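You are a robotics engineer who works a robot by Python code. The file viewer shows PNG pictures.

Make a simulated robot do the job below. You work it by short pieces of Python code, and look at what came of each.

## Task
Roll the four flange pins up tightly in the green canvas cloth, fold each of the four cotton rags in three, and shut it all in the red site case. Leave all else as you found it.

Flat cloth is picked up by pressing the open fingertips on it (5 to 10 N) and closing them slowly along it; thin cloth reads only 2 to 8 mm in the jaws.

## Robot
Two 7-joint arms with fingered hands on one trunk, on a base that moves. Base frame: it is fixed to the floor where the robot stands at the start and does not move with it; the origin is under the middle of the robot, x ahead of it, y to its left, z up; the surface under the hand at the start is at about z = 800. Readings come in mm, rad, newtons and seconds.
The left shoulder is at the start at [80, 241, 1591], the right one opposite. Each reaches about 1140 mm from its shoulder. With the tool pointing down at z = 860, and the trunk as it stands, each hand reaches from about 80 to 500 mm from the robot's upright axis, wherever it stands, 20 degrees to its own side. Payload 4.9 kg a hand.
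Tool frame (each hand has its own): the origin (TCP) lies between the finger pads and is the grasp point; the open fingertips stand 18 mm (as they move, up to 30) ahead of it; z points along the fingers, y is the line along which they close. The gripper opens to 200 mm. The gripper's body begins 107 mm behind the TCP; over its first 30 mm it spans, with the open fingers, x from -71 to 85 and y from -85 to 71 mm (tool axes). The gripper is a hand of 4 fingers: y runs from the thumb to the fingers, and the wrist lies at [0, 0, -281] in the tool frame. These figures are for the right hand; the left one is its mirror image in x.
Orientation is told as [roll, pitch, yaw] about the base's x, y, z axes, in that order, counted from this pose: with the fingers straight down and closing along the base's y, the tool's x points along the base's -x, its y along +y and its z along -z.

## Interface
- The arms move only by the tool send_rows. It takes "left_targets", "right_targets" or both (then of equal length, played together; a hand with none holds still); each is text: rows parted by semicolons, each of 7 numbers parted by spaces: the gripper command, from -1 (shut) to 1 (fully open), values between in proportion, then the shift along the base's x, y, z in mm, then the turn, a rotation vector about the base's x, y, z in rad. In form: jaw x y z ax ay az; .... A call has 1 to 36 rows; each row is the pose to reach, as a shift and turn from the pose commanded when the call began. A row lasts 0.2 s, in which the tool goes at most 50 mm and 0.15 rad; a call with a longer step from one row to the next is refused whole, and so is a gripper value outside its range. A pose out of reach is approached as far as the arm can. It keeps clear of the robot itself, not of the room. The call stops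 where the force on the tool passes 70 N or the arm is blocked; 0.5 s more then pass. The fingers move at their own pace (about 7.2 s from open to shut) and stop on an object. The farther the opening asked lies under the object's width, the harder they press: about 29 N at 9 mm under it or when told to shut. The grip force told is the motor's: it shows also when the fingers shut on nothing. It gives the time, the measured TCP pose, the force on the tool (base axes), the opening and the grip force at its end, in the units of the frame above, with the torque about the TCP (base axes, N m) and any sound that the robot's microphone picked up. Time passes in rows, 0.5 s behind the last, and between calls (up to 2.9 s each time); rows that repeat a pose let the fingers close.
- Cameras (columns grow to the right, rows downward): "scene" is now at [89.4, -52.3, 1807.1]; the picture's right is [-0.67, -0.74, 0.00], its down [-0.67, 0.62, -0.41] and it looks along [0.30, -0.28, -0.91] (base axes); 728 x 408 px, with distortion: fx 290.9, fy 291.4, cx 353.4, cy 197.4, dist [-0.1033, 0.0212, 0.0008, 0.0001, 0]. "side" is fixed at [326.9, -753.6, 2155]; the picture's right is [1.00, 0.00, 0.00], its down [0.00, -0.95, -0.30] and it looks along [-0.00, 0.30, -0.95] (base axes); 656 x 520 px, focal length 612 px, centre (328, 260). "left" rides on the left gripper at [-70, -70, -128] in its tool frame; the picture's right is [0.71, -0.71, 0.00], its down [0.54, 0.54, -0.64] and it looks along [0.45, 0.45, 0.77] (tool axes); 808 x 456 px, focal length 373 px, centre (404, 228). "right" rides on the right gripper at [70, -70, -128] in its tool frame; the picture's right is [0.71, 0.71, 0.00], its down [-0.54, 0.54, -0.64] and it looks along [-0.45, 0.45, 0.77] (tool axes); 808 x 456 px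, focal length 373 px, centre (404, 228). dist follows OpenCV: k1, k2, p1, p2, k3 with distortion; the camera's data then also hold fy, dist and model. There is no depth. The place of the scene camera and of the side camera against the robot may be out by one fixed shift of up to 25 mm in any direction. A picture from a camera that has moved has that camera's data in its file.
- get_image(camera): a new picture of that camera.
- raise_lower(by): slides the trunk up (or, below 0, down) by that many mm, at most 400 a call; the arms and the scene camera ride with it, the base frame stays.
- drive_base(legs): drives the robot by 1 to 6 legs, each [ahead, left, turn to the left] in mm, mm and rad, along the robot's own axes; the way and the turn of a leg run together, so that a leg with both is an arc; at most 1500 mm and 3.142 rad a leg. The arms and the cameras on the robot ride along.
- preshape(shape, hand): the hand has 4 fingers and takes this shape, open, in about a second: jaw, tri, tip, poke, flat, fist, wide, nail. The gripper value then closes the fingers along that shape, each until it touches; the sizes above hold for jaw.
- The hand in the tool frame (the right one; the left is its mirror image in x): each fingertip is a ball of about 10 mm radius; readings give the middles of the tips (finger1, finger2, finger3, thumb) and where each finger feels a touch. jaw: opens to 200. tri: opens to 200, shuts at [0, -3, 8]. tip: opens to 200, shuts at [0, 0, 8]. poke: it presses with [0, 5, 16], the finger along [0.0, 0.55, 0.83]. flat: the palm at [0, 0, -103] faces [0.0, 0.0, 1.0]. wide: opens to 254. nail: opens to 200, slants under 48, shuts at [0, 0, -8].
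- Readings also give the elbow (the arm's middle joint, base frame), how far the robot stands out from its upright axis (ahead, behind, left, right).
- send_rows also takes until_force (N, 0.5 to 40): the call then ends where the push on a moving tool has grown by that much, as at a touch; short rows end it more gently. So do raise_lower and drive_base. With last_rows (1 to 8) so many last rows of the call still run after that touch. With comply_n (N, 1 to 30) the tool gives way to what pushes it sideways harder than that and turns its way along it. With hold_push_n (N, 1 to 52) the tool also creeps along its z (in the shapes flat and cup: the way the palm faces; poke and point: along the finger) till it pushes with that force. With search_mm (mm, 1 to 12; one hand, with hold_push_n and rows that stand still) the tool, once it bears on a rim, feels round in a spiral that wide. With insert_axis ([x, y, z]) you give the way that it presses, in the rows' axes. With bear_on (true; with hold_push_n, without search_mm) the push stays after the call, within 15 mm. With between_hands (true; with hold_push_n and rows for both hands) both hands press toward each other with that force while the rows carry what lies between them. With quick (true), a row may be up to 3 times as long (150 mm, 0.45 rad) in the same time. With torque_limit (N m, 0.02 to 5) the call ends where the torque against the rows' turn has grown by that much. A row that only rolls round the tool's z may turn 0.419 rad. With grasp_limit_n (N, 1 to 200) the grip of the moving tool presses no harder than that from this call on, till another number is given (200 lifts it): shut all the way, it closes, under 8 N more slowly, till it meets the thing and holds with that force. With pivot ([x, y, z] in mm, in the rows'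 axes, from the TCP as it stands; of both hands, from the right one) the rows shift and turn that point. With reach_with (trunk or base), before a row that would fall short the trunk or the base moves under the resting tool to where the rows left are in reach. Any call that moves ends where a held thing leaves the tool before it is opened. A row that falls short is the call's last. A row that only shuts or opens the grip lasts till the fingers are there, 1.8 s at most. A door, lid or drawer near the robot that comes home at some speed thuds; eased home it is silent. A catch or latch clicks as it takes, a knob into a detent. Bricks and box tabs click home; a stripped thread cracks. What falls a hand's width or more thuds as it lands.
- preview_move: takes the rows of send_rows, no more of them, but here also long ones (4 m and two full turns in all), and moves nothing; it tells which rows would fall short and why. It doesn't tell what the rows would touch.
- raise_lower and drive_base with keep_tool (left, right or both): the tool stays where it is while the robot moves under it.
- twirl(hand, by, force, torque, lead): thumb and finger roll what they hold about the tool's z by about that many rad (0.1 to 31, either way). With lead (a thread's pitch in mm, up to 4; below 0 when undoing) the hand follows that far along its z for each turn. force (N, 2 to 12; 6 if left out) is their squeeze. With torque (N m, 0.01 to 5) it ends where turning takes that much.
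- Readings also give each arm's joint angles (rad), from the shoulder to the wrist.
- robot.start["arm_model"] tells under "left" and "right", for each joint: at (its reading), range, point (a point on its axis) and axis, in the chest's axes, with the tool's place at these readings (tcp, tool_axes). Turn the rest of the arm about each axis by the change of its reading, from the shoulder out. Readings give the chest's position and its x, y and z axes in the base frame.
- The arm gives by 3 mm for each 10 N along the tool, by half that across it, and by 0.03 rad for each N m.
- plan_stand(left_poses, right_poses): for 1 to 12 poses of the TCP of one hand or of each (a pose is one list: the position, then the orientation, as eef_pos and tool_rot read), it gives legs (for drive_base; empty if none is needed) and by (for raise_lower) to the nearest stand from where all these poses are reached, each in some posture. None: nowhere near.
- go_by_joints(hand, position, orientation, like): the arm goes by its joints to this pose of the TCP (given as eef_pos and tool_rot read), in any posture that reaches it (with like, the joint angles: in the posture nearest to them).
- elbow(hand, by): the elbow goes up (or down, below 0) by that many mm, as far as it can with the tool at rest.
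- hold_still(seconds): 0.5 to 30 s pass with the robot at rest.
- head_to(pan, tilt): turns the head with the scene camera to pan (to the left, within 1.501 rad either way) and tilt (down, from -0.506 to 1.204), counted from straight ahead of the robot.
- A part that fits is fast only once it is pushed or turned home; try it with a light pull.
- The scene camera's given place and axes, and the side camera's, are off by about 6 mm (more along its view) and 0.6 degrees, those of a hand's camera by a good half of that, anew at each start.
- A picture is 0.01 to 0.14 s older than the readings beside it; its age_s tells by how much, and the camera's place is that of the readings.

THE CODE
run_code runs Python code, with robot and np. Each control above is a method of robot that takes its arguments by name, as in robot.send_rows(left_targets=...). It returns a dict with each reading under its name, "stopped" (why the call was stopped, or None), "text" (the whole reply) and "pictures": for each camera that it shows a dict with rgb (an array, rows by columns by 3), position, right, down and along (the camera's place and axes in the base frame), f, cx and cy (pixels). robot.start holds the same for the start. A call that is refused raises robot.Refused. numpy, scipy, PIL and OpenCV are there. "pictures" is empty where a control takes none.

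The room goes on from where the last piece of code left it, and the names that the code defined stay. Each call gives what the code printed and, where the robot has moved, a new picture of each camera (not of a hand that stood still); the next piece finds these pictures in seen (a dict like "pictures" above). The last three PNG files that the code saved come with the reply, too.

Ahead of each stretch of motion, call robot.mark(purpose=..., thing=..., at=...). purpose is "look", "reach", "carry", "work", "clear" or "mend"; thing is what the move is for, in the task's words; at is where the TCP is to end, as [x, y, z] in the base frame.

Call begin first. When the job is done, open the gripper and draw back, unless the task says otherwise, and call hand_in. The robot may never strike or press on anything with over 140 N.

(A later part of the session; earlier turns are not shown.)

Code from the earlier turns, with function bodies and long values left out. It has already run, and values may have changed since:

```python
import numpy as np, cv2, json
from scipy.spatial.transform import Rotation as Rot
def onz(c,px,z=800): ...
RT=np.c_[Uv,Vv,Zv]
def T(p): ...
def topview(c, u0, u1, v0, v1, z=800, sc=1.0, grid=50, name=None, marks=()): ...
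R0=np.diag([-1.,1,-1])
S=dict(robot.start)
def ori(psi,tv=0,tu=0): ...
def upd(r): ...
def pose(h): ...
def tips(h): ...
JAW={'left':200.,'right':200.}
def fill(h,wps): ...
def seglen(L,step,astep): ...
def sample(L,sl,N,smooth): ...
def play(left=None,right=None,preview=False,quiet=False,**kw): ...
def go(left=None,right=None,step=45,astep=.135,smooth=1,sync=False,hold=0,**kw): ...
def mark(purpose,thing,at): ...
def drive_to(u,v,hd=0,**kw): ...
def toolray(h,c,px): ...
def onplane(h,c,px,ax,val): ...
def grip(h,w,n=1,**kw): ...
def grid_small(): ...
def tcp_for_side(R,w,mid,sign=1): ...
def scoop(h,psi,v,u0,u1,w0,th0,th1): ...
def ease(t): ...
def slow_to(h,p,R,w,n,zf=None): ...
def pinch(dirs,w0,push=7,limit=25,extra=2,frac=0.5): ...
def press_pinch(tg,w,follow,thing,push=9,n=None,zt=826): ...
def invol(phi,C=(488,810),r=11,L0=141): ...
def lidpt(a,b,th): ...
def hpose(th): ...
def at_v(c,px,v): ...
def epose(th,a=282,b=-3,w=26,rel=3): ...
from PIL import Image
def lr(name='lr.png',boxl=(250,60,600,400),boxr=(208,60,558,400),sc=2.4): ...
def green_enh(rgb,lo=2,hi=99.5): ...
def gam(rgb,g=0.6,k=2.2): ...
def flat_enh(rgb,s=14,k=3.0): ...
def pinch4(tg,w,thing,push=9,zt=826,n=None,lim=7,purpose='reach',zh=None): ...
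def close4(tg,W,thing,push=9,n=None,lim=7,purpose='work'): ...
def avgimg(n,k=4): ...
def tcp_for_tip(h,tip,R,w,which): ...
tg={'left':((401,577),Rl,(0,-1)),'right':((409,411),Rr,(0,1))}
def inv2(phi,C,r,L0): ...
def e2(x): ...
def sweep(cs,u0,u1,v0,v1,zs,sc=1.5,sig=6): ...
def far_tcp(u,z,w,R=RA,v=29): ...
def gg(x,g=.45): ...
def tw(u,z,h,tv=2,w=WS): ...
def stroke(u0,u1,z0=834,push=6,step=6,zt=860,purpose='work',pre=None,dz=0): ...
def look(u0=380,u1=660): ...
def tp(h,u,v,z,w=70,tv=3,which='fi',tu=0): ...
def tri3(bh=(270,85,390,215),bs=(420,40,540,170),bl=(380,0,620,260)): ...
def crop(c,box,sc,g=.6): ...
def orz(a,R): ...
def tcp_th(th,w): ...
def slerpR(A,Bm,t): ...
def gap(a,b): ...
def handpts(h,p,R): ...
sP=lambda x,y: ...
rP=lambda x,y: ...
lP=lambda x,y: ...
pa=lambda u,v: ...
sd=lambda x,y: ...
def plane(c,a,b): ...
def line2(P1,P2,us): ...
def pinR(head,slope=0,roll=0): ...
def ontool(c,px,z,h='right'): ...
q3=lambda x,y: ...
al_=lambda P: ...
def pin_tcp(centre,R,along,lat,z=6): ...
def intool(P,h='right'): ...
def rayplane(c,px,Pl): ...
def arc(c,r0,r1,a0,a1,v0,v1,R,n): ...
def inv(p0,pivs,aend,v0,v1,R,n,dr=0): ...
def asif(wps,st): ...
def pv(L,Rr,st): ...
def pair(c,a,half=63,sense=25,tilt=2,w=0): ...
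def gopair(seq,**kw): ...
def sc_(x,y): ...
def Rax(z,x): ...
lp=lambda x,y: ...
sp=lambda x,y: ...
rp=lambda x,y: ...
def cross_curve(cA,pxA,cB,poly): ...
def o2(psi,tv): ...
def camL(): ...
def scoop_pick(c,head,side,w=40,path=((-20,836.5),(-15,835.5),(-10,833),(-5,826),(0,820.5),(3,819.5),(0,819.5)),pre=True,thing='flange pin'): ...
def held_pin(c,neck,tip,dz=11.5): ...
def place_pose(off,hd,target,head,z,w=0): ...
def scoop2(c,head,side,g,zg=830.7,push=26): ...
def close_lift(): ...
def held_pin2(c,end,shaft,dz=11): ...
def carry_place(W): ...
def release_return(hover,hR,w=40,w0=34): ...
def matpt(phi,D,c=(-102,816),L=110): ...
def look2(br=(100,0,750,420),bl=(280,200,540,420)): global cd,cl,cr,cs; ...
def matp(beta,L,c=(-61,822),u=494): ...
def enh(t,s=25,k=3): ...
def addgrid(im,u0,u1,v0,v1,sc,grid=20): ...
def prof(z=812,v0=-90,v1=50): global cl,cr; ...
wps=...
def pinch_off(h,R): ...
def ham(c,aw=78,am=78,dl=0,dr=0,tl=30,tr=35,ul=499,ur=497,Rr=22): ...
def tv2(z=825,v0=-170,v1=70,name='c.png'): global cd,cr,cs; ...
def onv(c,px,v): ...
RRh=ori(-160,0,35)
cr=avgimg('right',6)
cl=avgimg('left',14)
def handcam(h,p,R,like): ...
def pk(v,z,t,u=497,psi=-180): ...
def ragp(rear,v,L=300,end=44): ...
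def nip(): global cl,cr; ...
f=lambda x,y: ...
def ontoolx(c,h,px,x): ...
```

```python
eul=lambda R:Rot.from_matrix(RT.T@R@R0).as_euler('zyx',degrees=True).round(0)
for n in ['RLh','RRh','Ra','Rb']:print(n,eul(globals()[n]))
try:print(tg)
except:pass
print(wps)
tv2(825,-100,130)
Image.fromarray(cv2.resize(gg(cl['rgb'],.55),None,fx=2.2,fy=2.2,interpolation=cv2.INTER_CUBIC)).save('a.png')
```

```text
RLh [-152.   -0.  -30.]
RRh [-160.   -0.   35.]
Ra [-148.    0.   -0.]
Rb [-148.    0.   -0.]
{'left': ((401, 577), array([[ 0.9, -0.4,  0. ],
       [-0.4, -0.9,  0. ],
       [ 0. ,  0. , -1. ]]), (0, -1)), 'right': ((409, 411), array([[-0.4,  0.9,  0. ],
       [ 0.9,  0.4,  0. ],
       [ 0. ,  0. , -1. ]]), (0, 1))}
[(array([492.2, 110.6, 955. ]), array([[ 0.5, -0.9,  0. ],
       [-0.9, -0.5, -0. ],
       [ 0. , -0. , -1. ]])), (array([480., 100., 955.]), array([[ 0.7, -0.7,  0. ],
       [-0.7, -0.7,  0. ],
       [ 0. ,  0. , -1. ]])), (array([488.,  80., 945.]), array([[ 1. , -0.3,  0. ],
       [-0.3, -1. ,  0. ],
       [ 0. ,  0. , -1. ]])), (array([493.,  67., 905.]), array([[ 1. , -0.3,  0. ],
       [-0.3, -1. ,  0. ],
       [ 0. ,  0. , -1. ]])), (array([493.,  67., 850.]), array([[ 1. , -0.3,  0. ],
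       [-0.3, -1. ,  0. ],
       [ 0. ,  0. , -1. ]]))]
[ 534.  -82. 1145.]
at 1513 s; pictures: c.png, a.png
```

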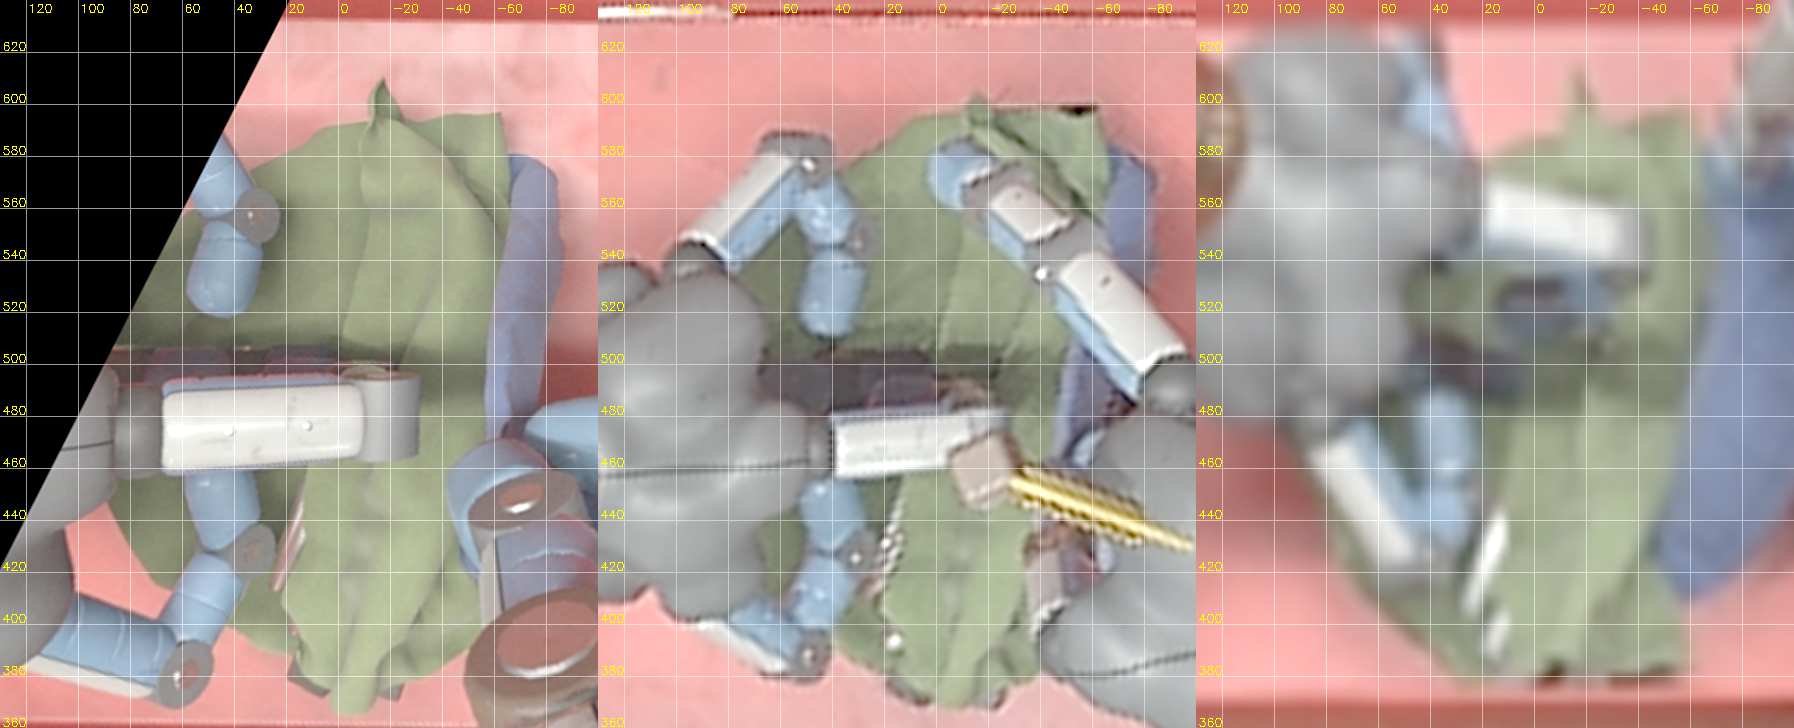

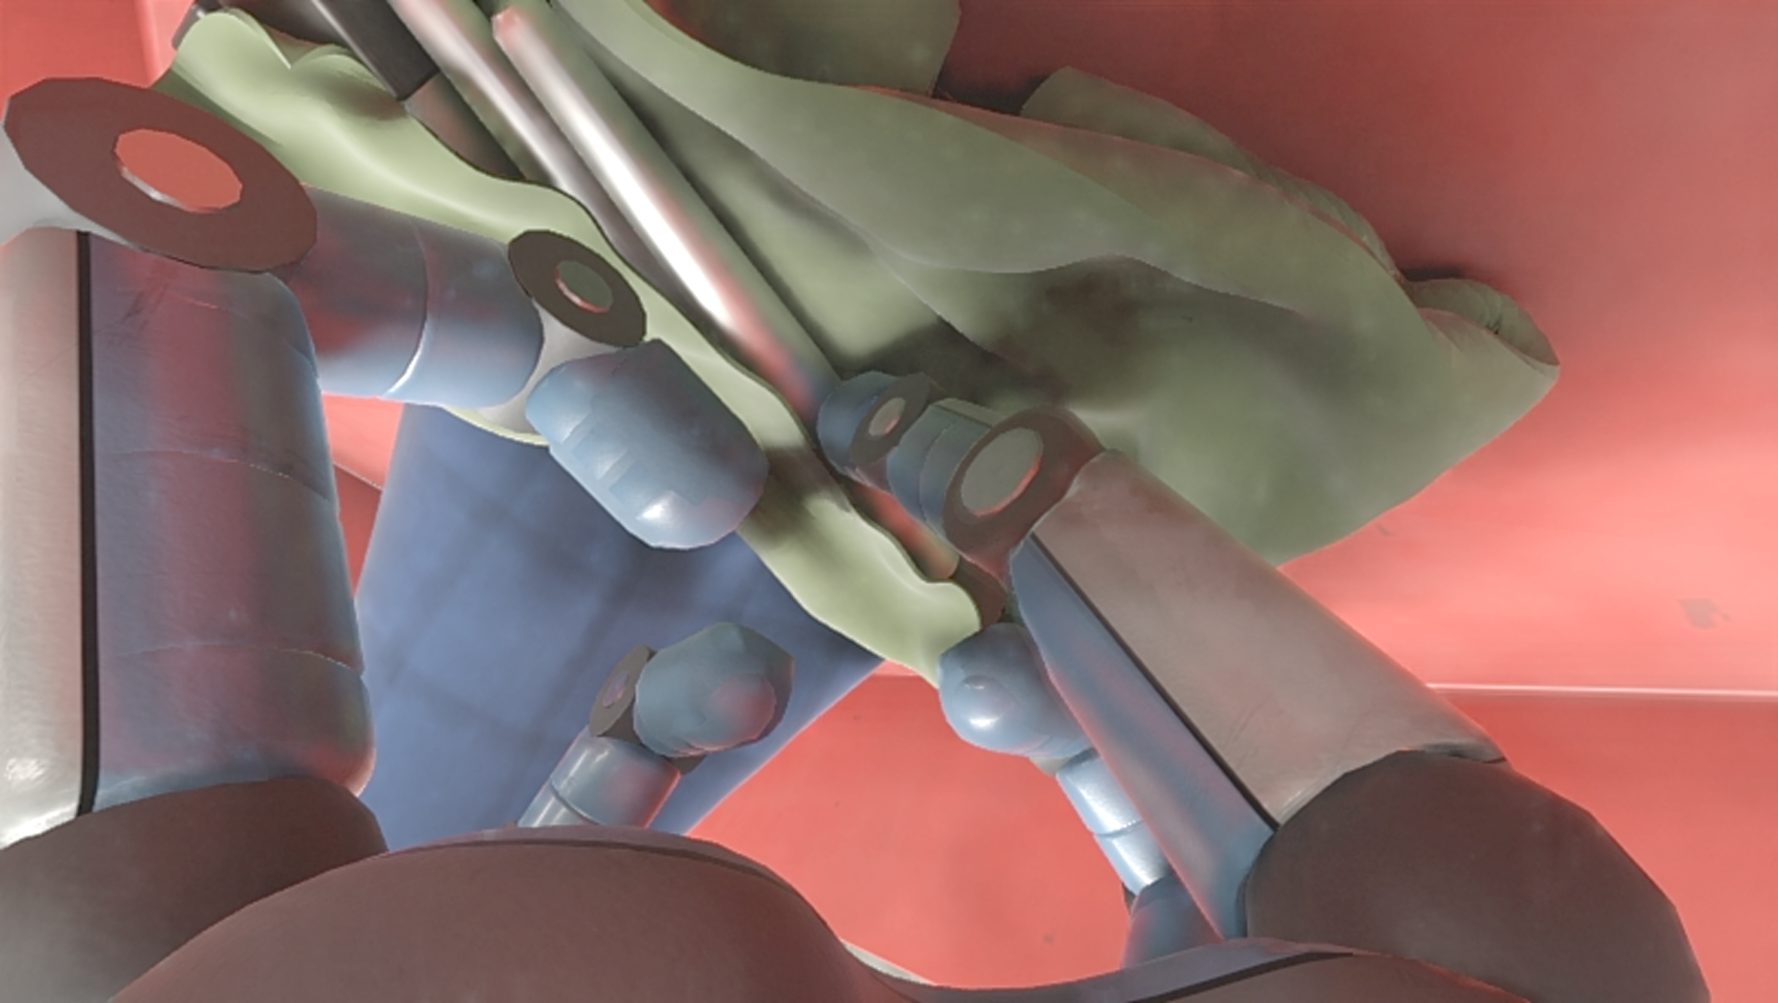

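```python
print(S['right_fingertips'])
mark('clear','canvas roll',(495,130,960))
go(left=[pk(22,822,29),pk(45,838,25),pk(85,890,15),((495,115,975),ori(-160,0,-8),200),((493,125,1000),ori(-145,0,-5),200)],step=22)
upd(robot.preshape(shape='tip',hand='left'));JAW['left']=200
print(S['left_fingertips'])
tv2(815,-100,150)
cl=camL();Image.fromarray(gg(topview(cl,360,640,-100,150,z=812,sc=4,grid=20),.55)).save('a.png')
```

```text
[[115.4, 0.2, 6.4], [-1.0, 16.3, 13.5], [-115.4, -0.3, 6.0], [0.3, -2.1, 8.7]]
  > left joints allow a turn about the tool's z of: [3.491, -3.491]
left T [493.7 125.5 999.8] psi,tv,tu [-145.1   -0.3   -5. ] F [-1.2  0.9 -0.4] w 0.0 g 0.1 q [1.07, 1.09, -1.94, 2.02, 1.01, -1.4, 0.1]
t 1516.1 stand [ -37.7  -73.2   -0.2 1560.3]
[[-139.3, 0.4, -8.1], [0.3, 104.1, 8.9], [140.4, -0.5, -9.2], [0.7, -107.2, 8.8]]
[ 534.  -82. 1145.]
at 1517 s; pictures: scene, left, side, c.png, a.png
```

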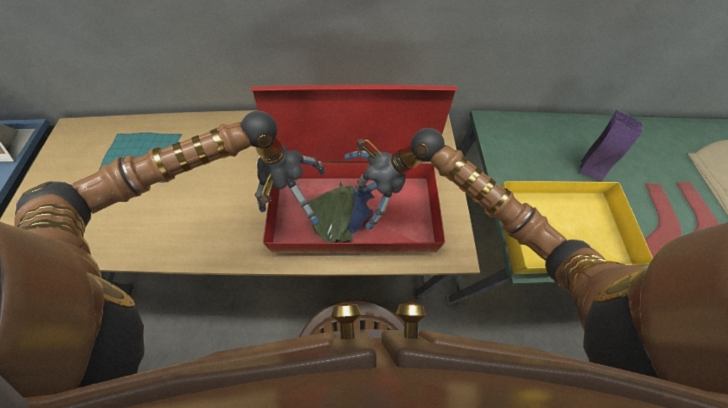

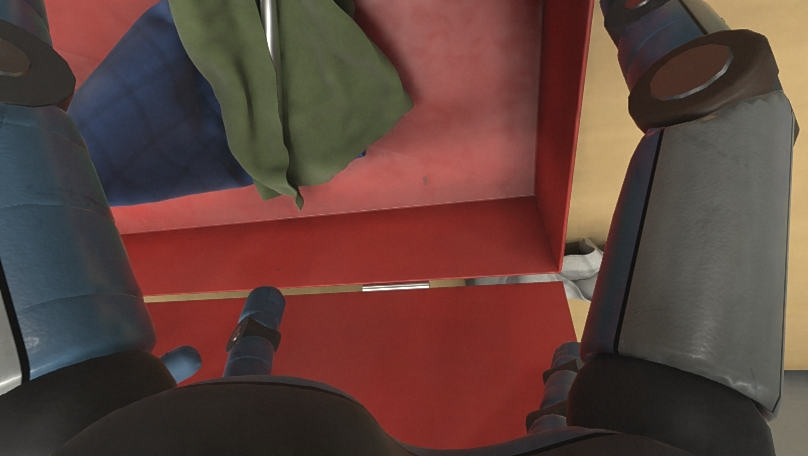

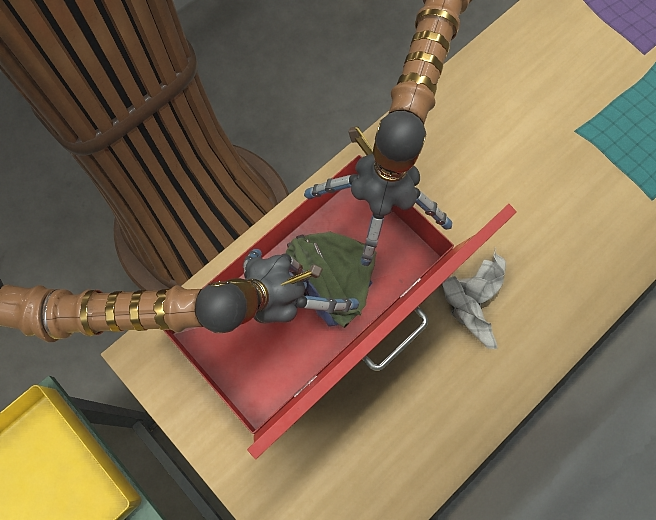

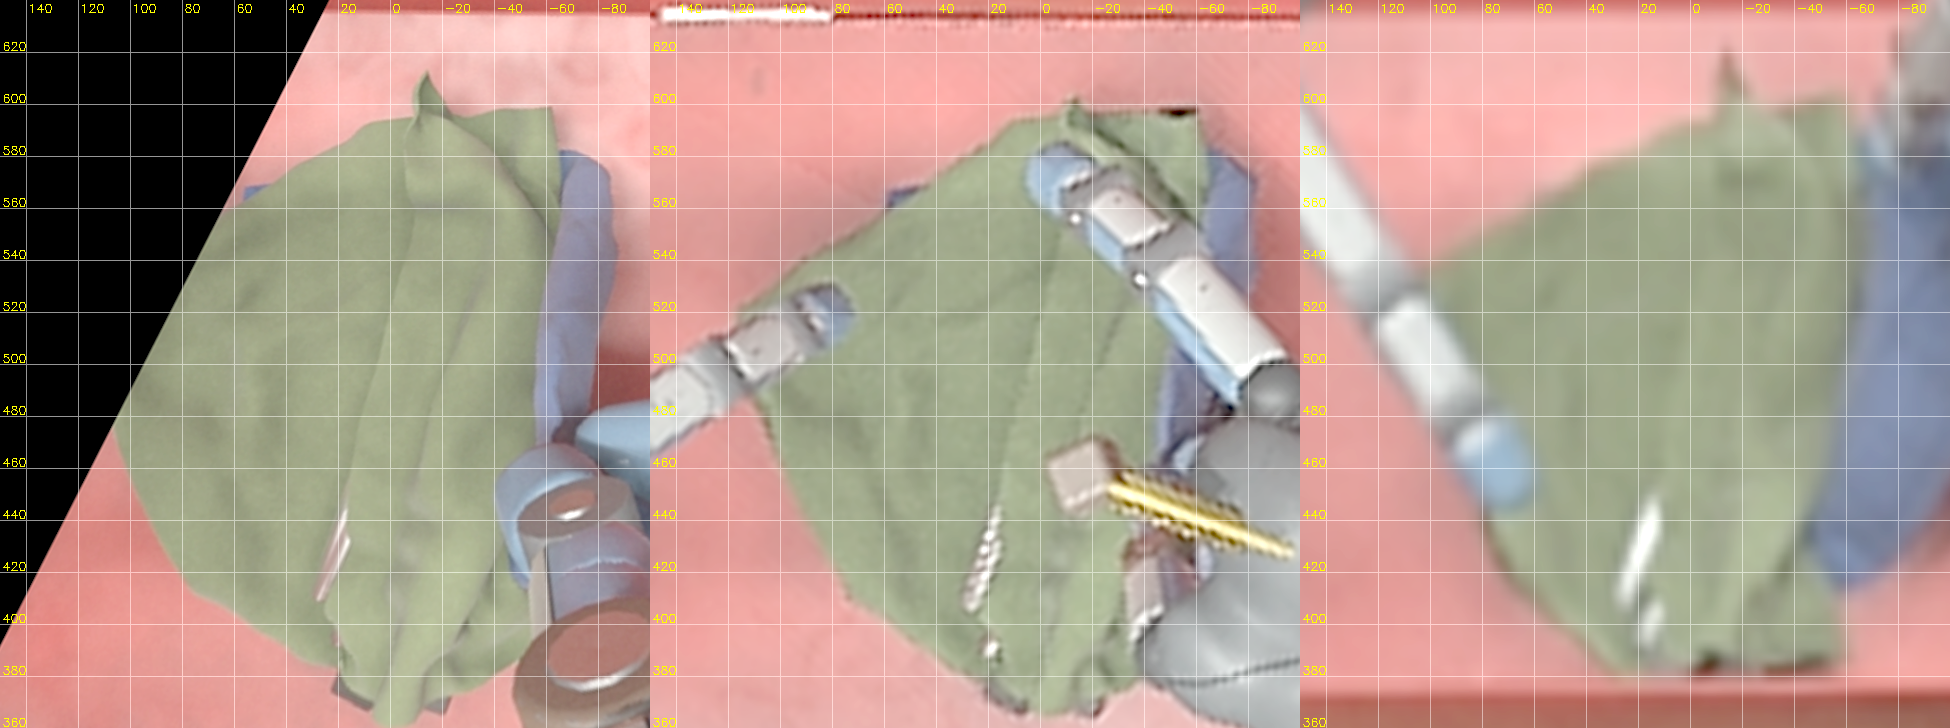

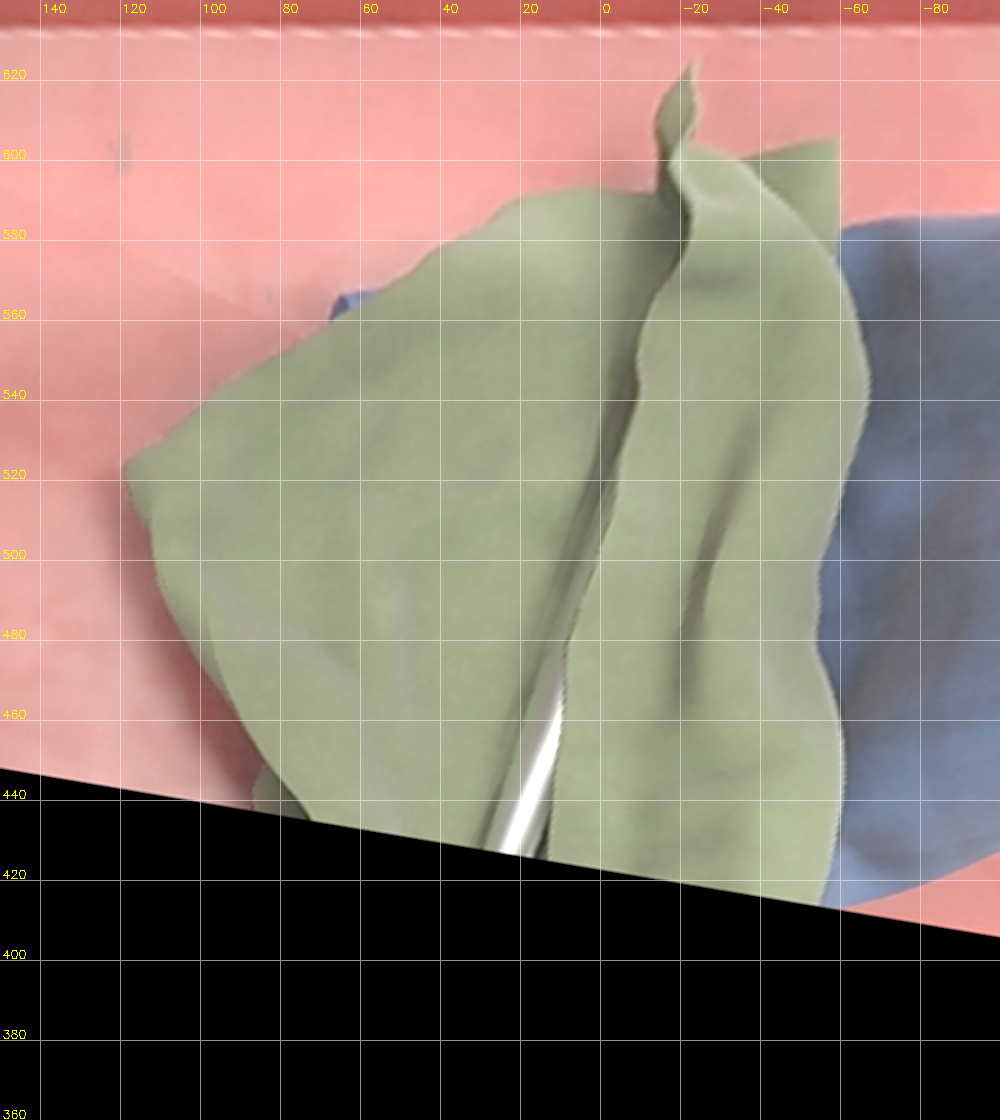

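```python
Rq=ori(-218)
mark('reach','canvas tail',(496,98,850))
go(left=[((493,115,985),ori(-175,0,-3),150),((494,104,940),ori(-205),100),((496,98,880),Rq,60),((496,98,850),Rq,42)],step=6,astep=.05)
print(tips('left'))
cl=camL();Image.fromarray(gg(topview(cl,360,640,-100,220,z=812,sc=3.5,grid=20,marks=tips('left')),.55)).save('a.png')
```

```text
> left joints allow a turn about the tool's z of: [2.269, -5.061]
left T [496.5  97.9 856.2] psi,tv,tu [142.2   0.1   0.1] F [-0.6  0.3 -0.2] w 40.5 g 0.0 q [0.78, 1.14, -2.2, 1.72, 0.97, -1.09, -0.99]
t 1524.8 stand [ -37.7  -73.2   -0.2 1560.3]
  > left joints allow a turn about the tool's z of: [2.269, -5.061]
left T [495.3  97.2 849.2] psi,tv,tu [142.2   0.1   0.1] F [-1.4  1.3 -0.2] w 41.2 g 0.1 q [0.78, 1.13, -2.2, 1.71, 0.96, -1.08, -0.99]
t 1525.7 stand [ -37.7  -73.2   -0.2 1560.3]
[[380.6 186.1 862.2]
 [477.   72.9 840.6]
 [609.1   8.3 860.5]
 [513.7 121.6 841.8]]
at 1526 s; pictures: scene, left, side, a.png
```

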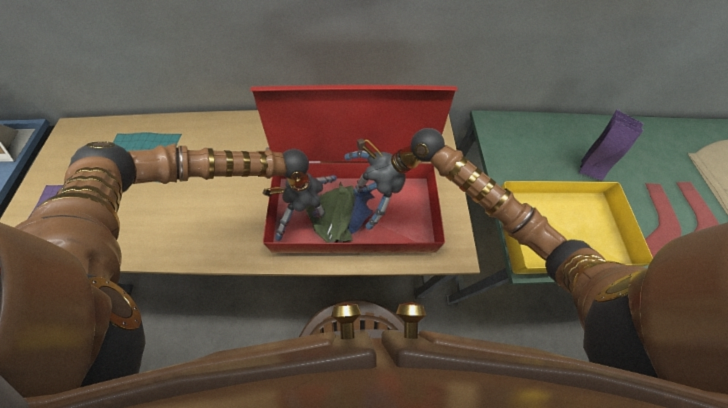

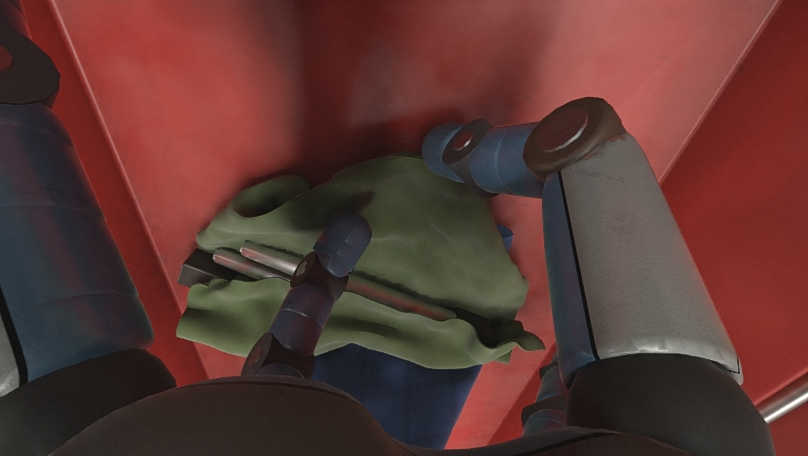

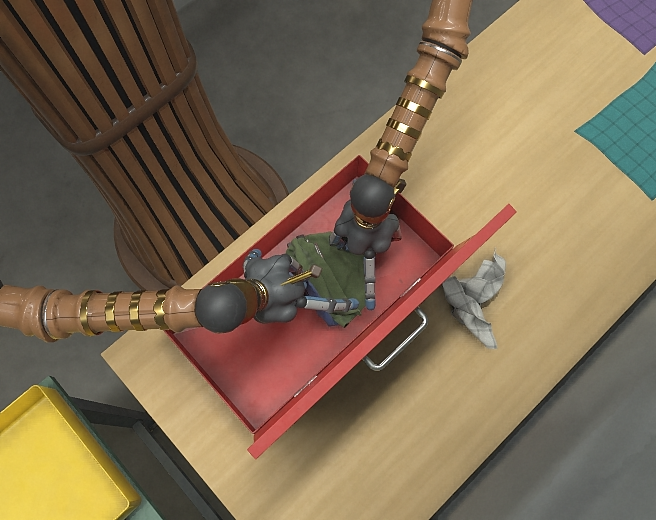

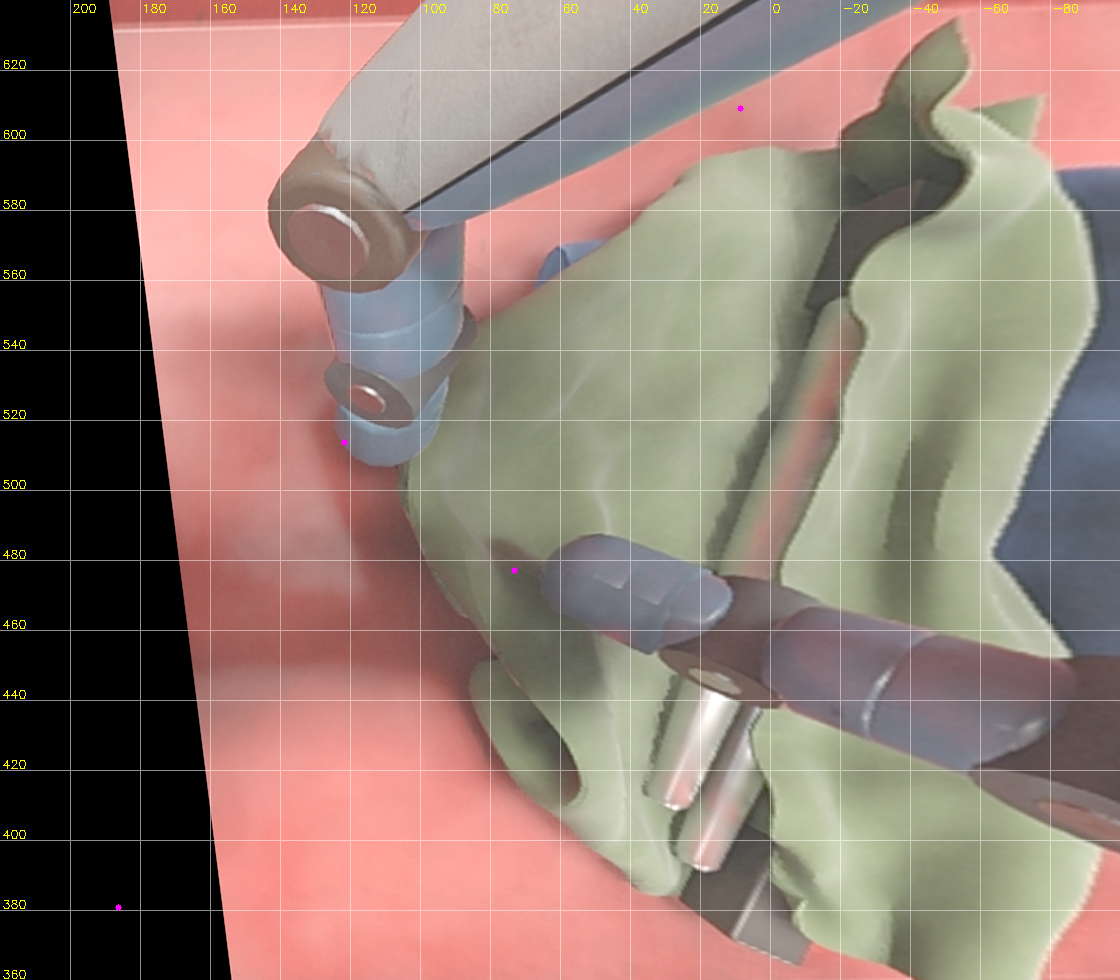

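```python
r=press_pinch({'left':((499,95),Rq,(-.61,-.79))},42,10,'canvas tail',push=11,zt=829)
t=tips('left');print(t,np.linalg.norm(t[1]-t[3]))
```

```text
{'left': (np.float64(823.3), np.float64(11.2))}
  > left_mean force: [-0.3, 0.87, 6.24]
  > right_mean force: [-0.31, -0.24, -0.87]
  > left joints allow a turn about the tool's z of: [2.269, -4.887]
left T [492.8  85.7 820.6] psi,tv,tu [142.1   0.   -0.5] F [-1.7 -1.2  9.4] w 13.9 g 6.9 q [0.75, 1.08, -2.21, 1.64, 0.94, -1.05, -1.01]
t 1531.3 stand [ -37.8  -73.3   -0.2 1560.4]
left [[-121.7, 0.6, 3.0], [0.8, 21.9, 5.7], [127.2, -0.4, 1.9], [0.1, 1.0, 4.9]]
[[396.4 160.  817. ]
 [480.   67.9 815.1]
 [593.4   7.8 819.3]
 [492.3  84.8 815.7]] 20.92701603191435
at 1531 s; pictures: scene, left, side
```

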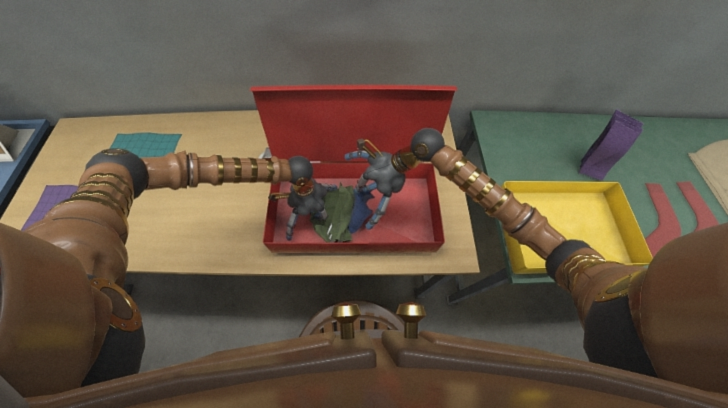

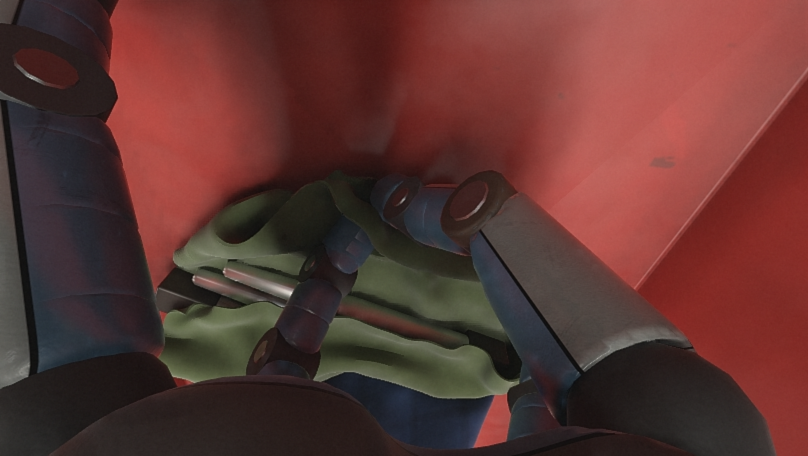

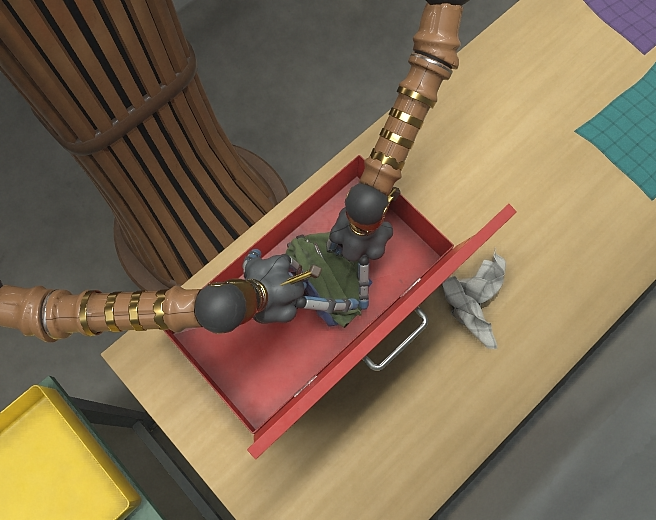

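```python
def lp_(v,z,psi=-200,t=12,u=492):
    R=ori(psi,0,-t);return (np.array([u,v,z])-pinch_off('left',R),R,0)
def wall(th,v1=5,l0=72,r=7):
    a=np.radians(th);l=l0-r*a;return v1+r*np.sin(a)+l*np.cos(a),813-r*np.cos(a)+l*np.sin(a)
mark('work','canvas tail',lp_(*wall(80))[0])
go(left=[lp_(75,826,-218,0,486),lp_(*wall(30),-212,4,488),lp_(*wall(55),-206,8,490),lp_(*wall(80))],right=[((493,-86,992),RRh,0),((493,-92,996),RRh,0),((493,-98,998),RRh,0),((493,-102,999),RRh,0)],step=9,sync=True,grasp_limit_n=18,hold=2)
t=tips('left');print(t,np.linalg.norm(t[1]-t[3]))
def both():
    global cl,cr
    cl=camL();Image.fromarray(cv2.resize(gg(cl['rgb'],.55),None,fx=2.2,fy=2.2,interpolation=cv2.INTER_CUBIC)).save('a.png')
    cr=avgimg('right',4);Image.fromarray(crop(cr,(230,0,680,300),4)).save('b.png')
both()
```

```text
> left_mean force: [0.14, 1.31, 0.33]
  > right_mean force: [0.52, 0.48, -0.26]
  > left joints allow a turn about the tool's z of: [2.618, -4.712]
  > right joints allow a turn about the tool's z of: [1.396, -6.283]
left T [495.8  36.3 873. ] psi,tv,tu [160.   -0.1 -11.6] F [-0.9  1.1  0.4] w 8.8 g 18.2 q [0.86, 1.03, -2.1, 1.75, 0.99, -1.05, -0.8]
right T [ 493.7 -101.4  998.7] psi,tv,tu [-160.    -0.1   35. ] F [ 0.1  0.6 -0.1] w 0.0 g 18.0 q [1.16, 0.68, -1.8, 1.93, 1.08, -1.26, 2.0]
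t 1534.3 stand [ -37.7  -73.2   -0.2 1560.3]
[[387.6  74.5 859.6]
 [487.2  14.  870.6]
 [604.1  -3.5 875.6]
 [494.7  31.7 867.6]] 19.43013123990675
at 1535 s; pictures: scene, right, left, side, a.png, b.png
```

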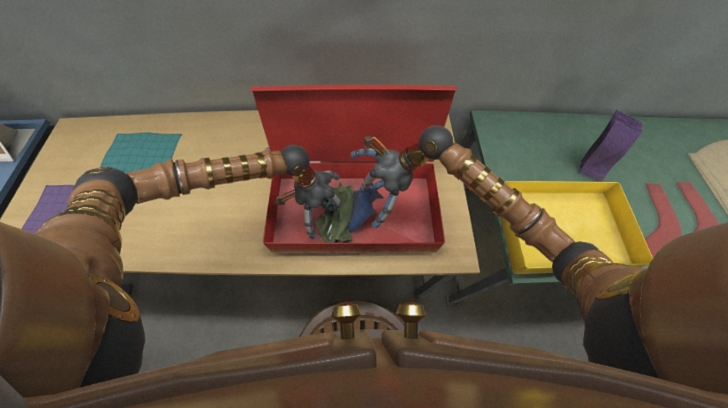

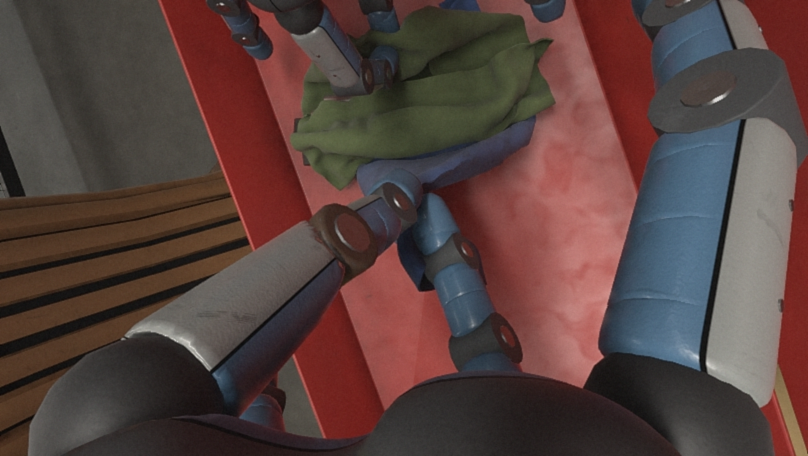

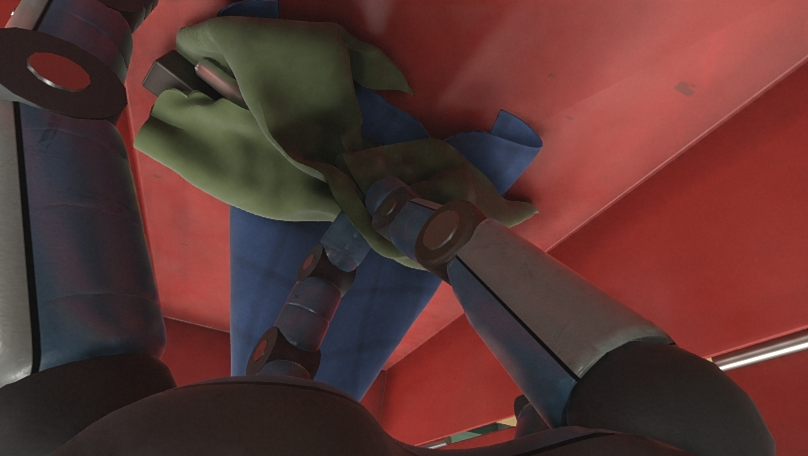

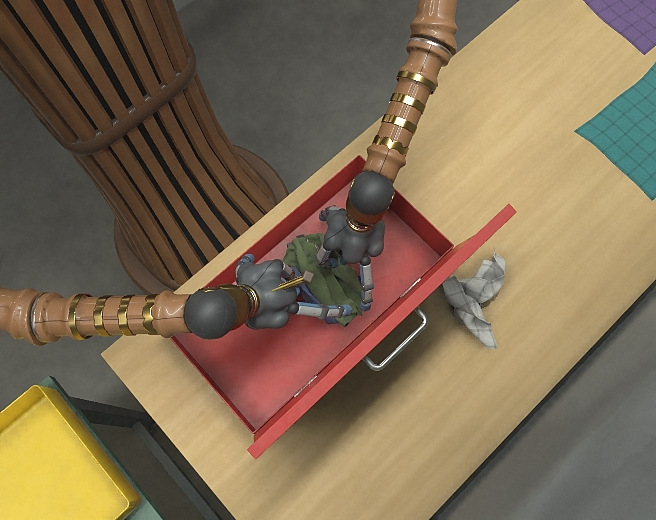

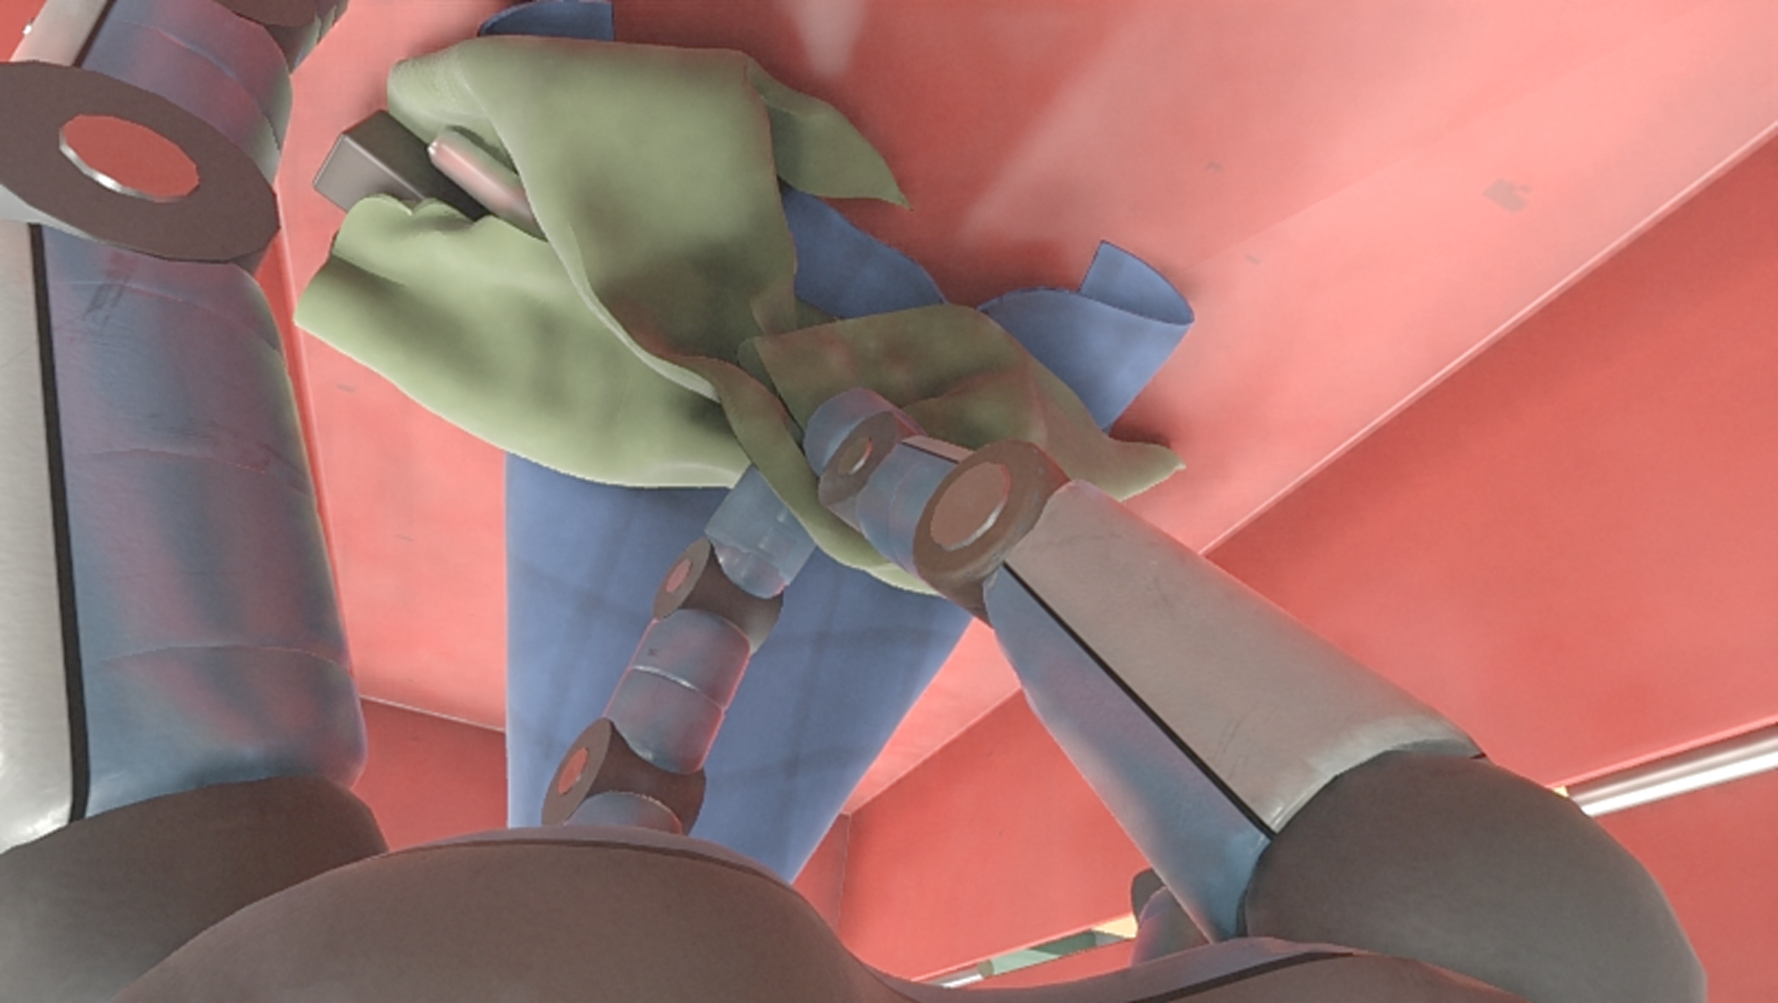

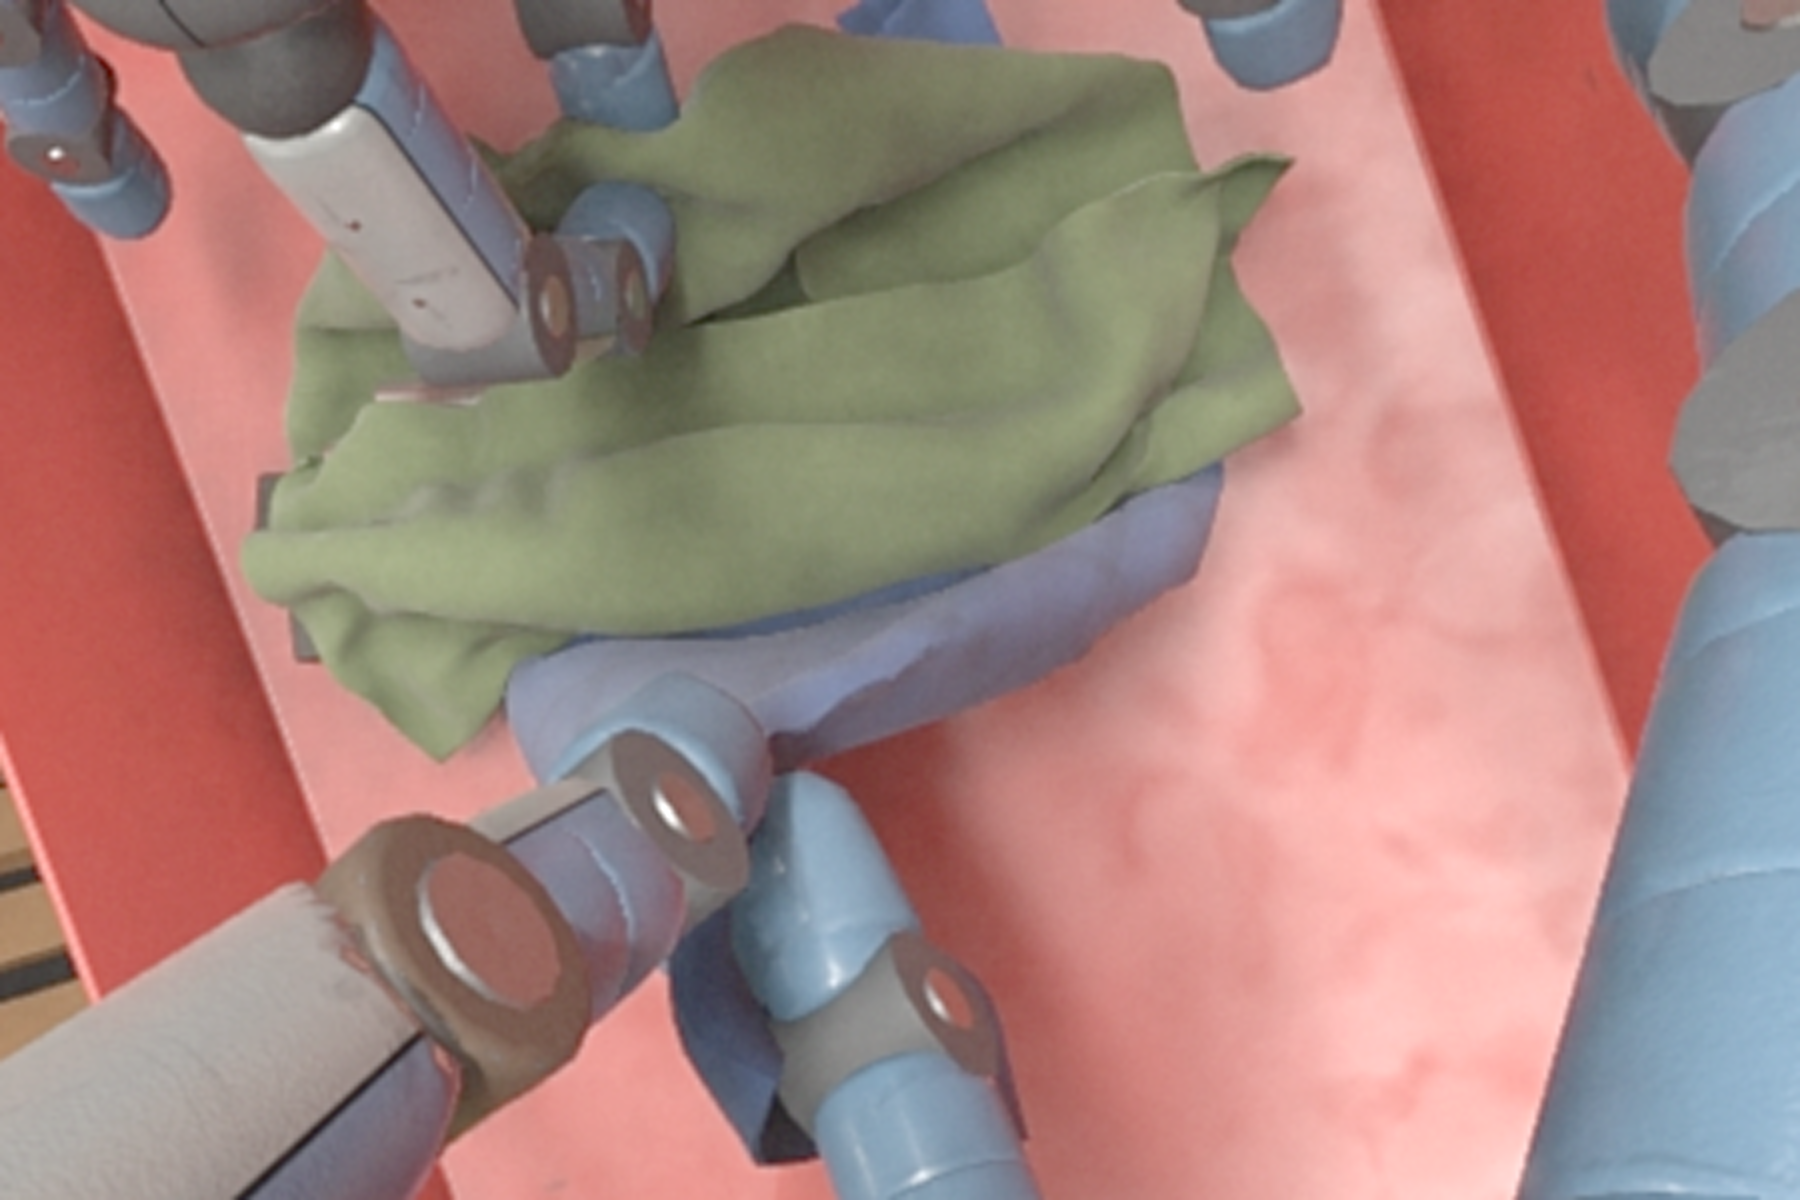

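```python
mark('work','canvas tail',lp_(8,886)[0])
go(left=[lp_(15,880),lp_(8,886)],right=[((493,-104,1005),RRh,0),((493,-106,1010),RRh,0)],step=5,sync=True,hold=3)
t=tips('left');print(t,np.linalg.norm(t[1]-t[3]))
both()
```

```text
> left_mean force: [-0.29, 2.65, -1.22]
  > right_mean force: [0.64, 0.48, -3.7]
  > left joints allow a turn about the tool's z of: [2.618, -4.538]
  > right joints allow a turn about the tool's z of: [1.222, -6.283]
left T [497.2  21.  889.5] psi,tv,tu [160.    0.1 -12. ] F [-2.1  1.6 -1.4] w 8.8 g 17.8 q [0.84, 1.03, -2.07, 1.78, 1.0, -1.07, -0.78]
right T [ 493.5 -106.  1009.6] psi,tv,tu [-160.    -0.1   35. ] F [-0.   0.8 -3.6] w 0.0 g 17.6 q [1.16, 0.68, -1.79, 1.95, 1.09, -1.28, 2.01]
t 1536.8 stand [ -37.7  -73.2   -0.2 1560.3]
[[389.   59.1 876.1]
 [488.6  -1.3 887.3]
 [606.2 -18.5 892.2]
 [496.1  16.4 884.1]] 19.430131239906714
at 1537 s; pictures: scene, right, left, side, a.png, b.png
```

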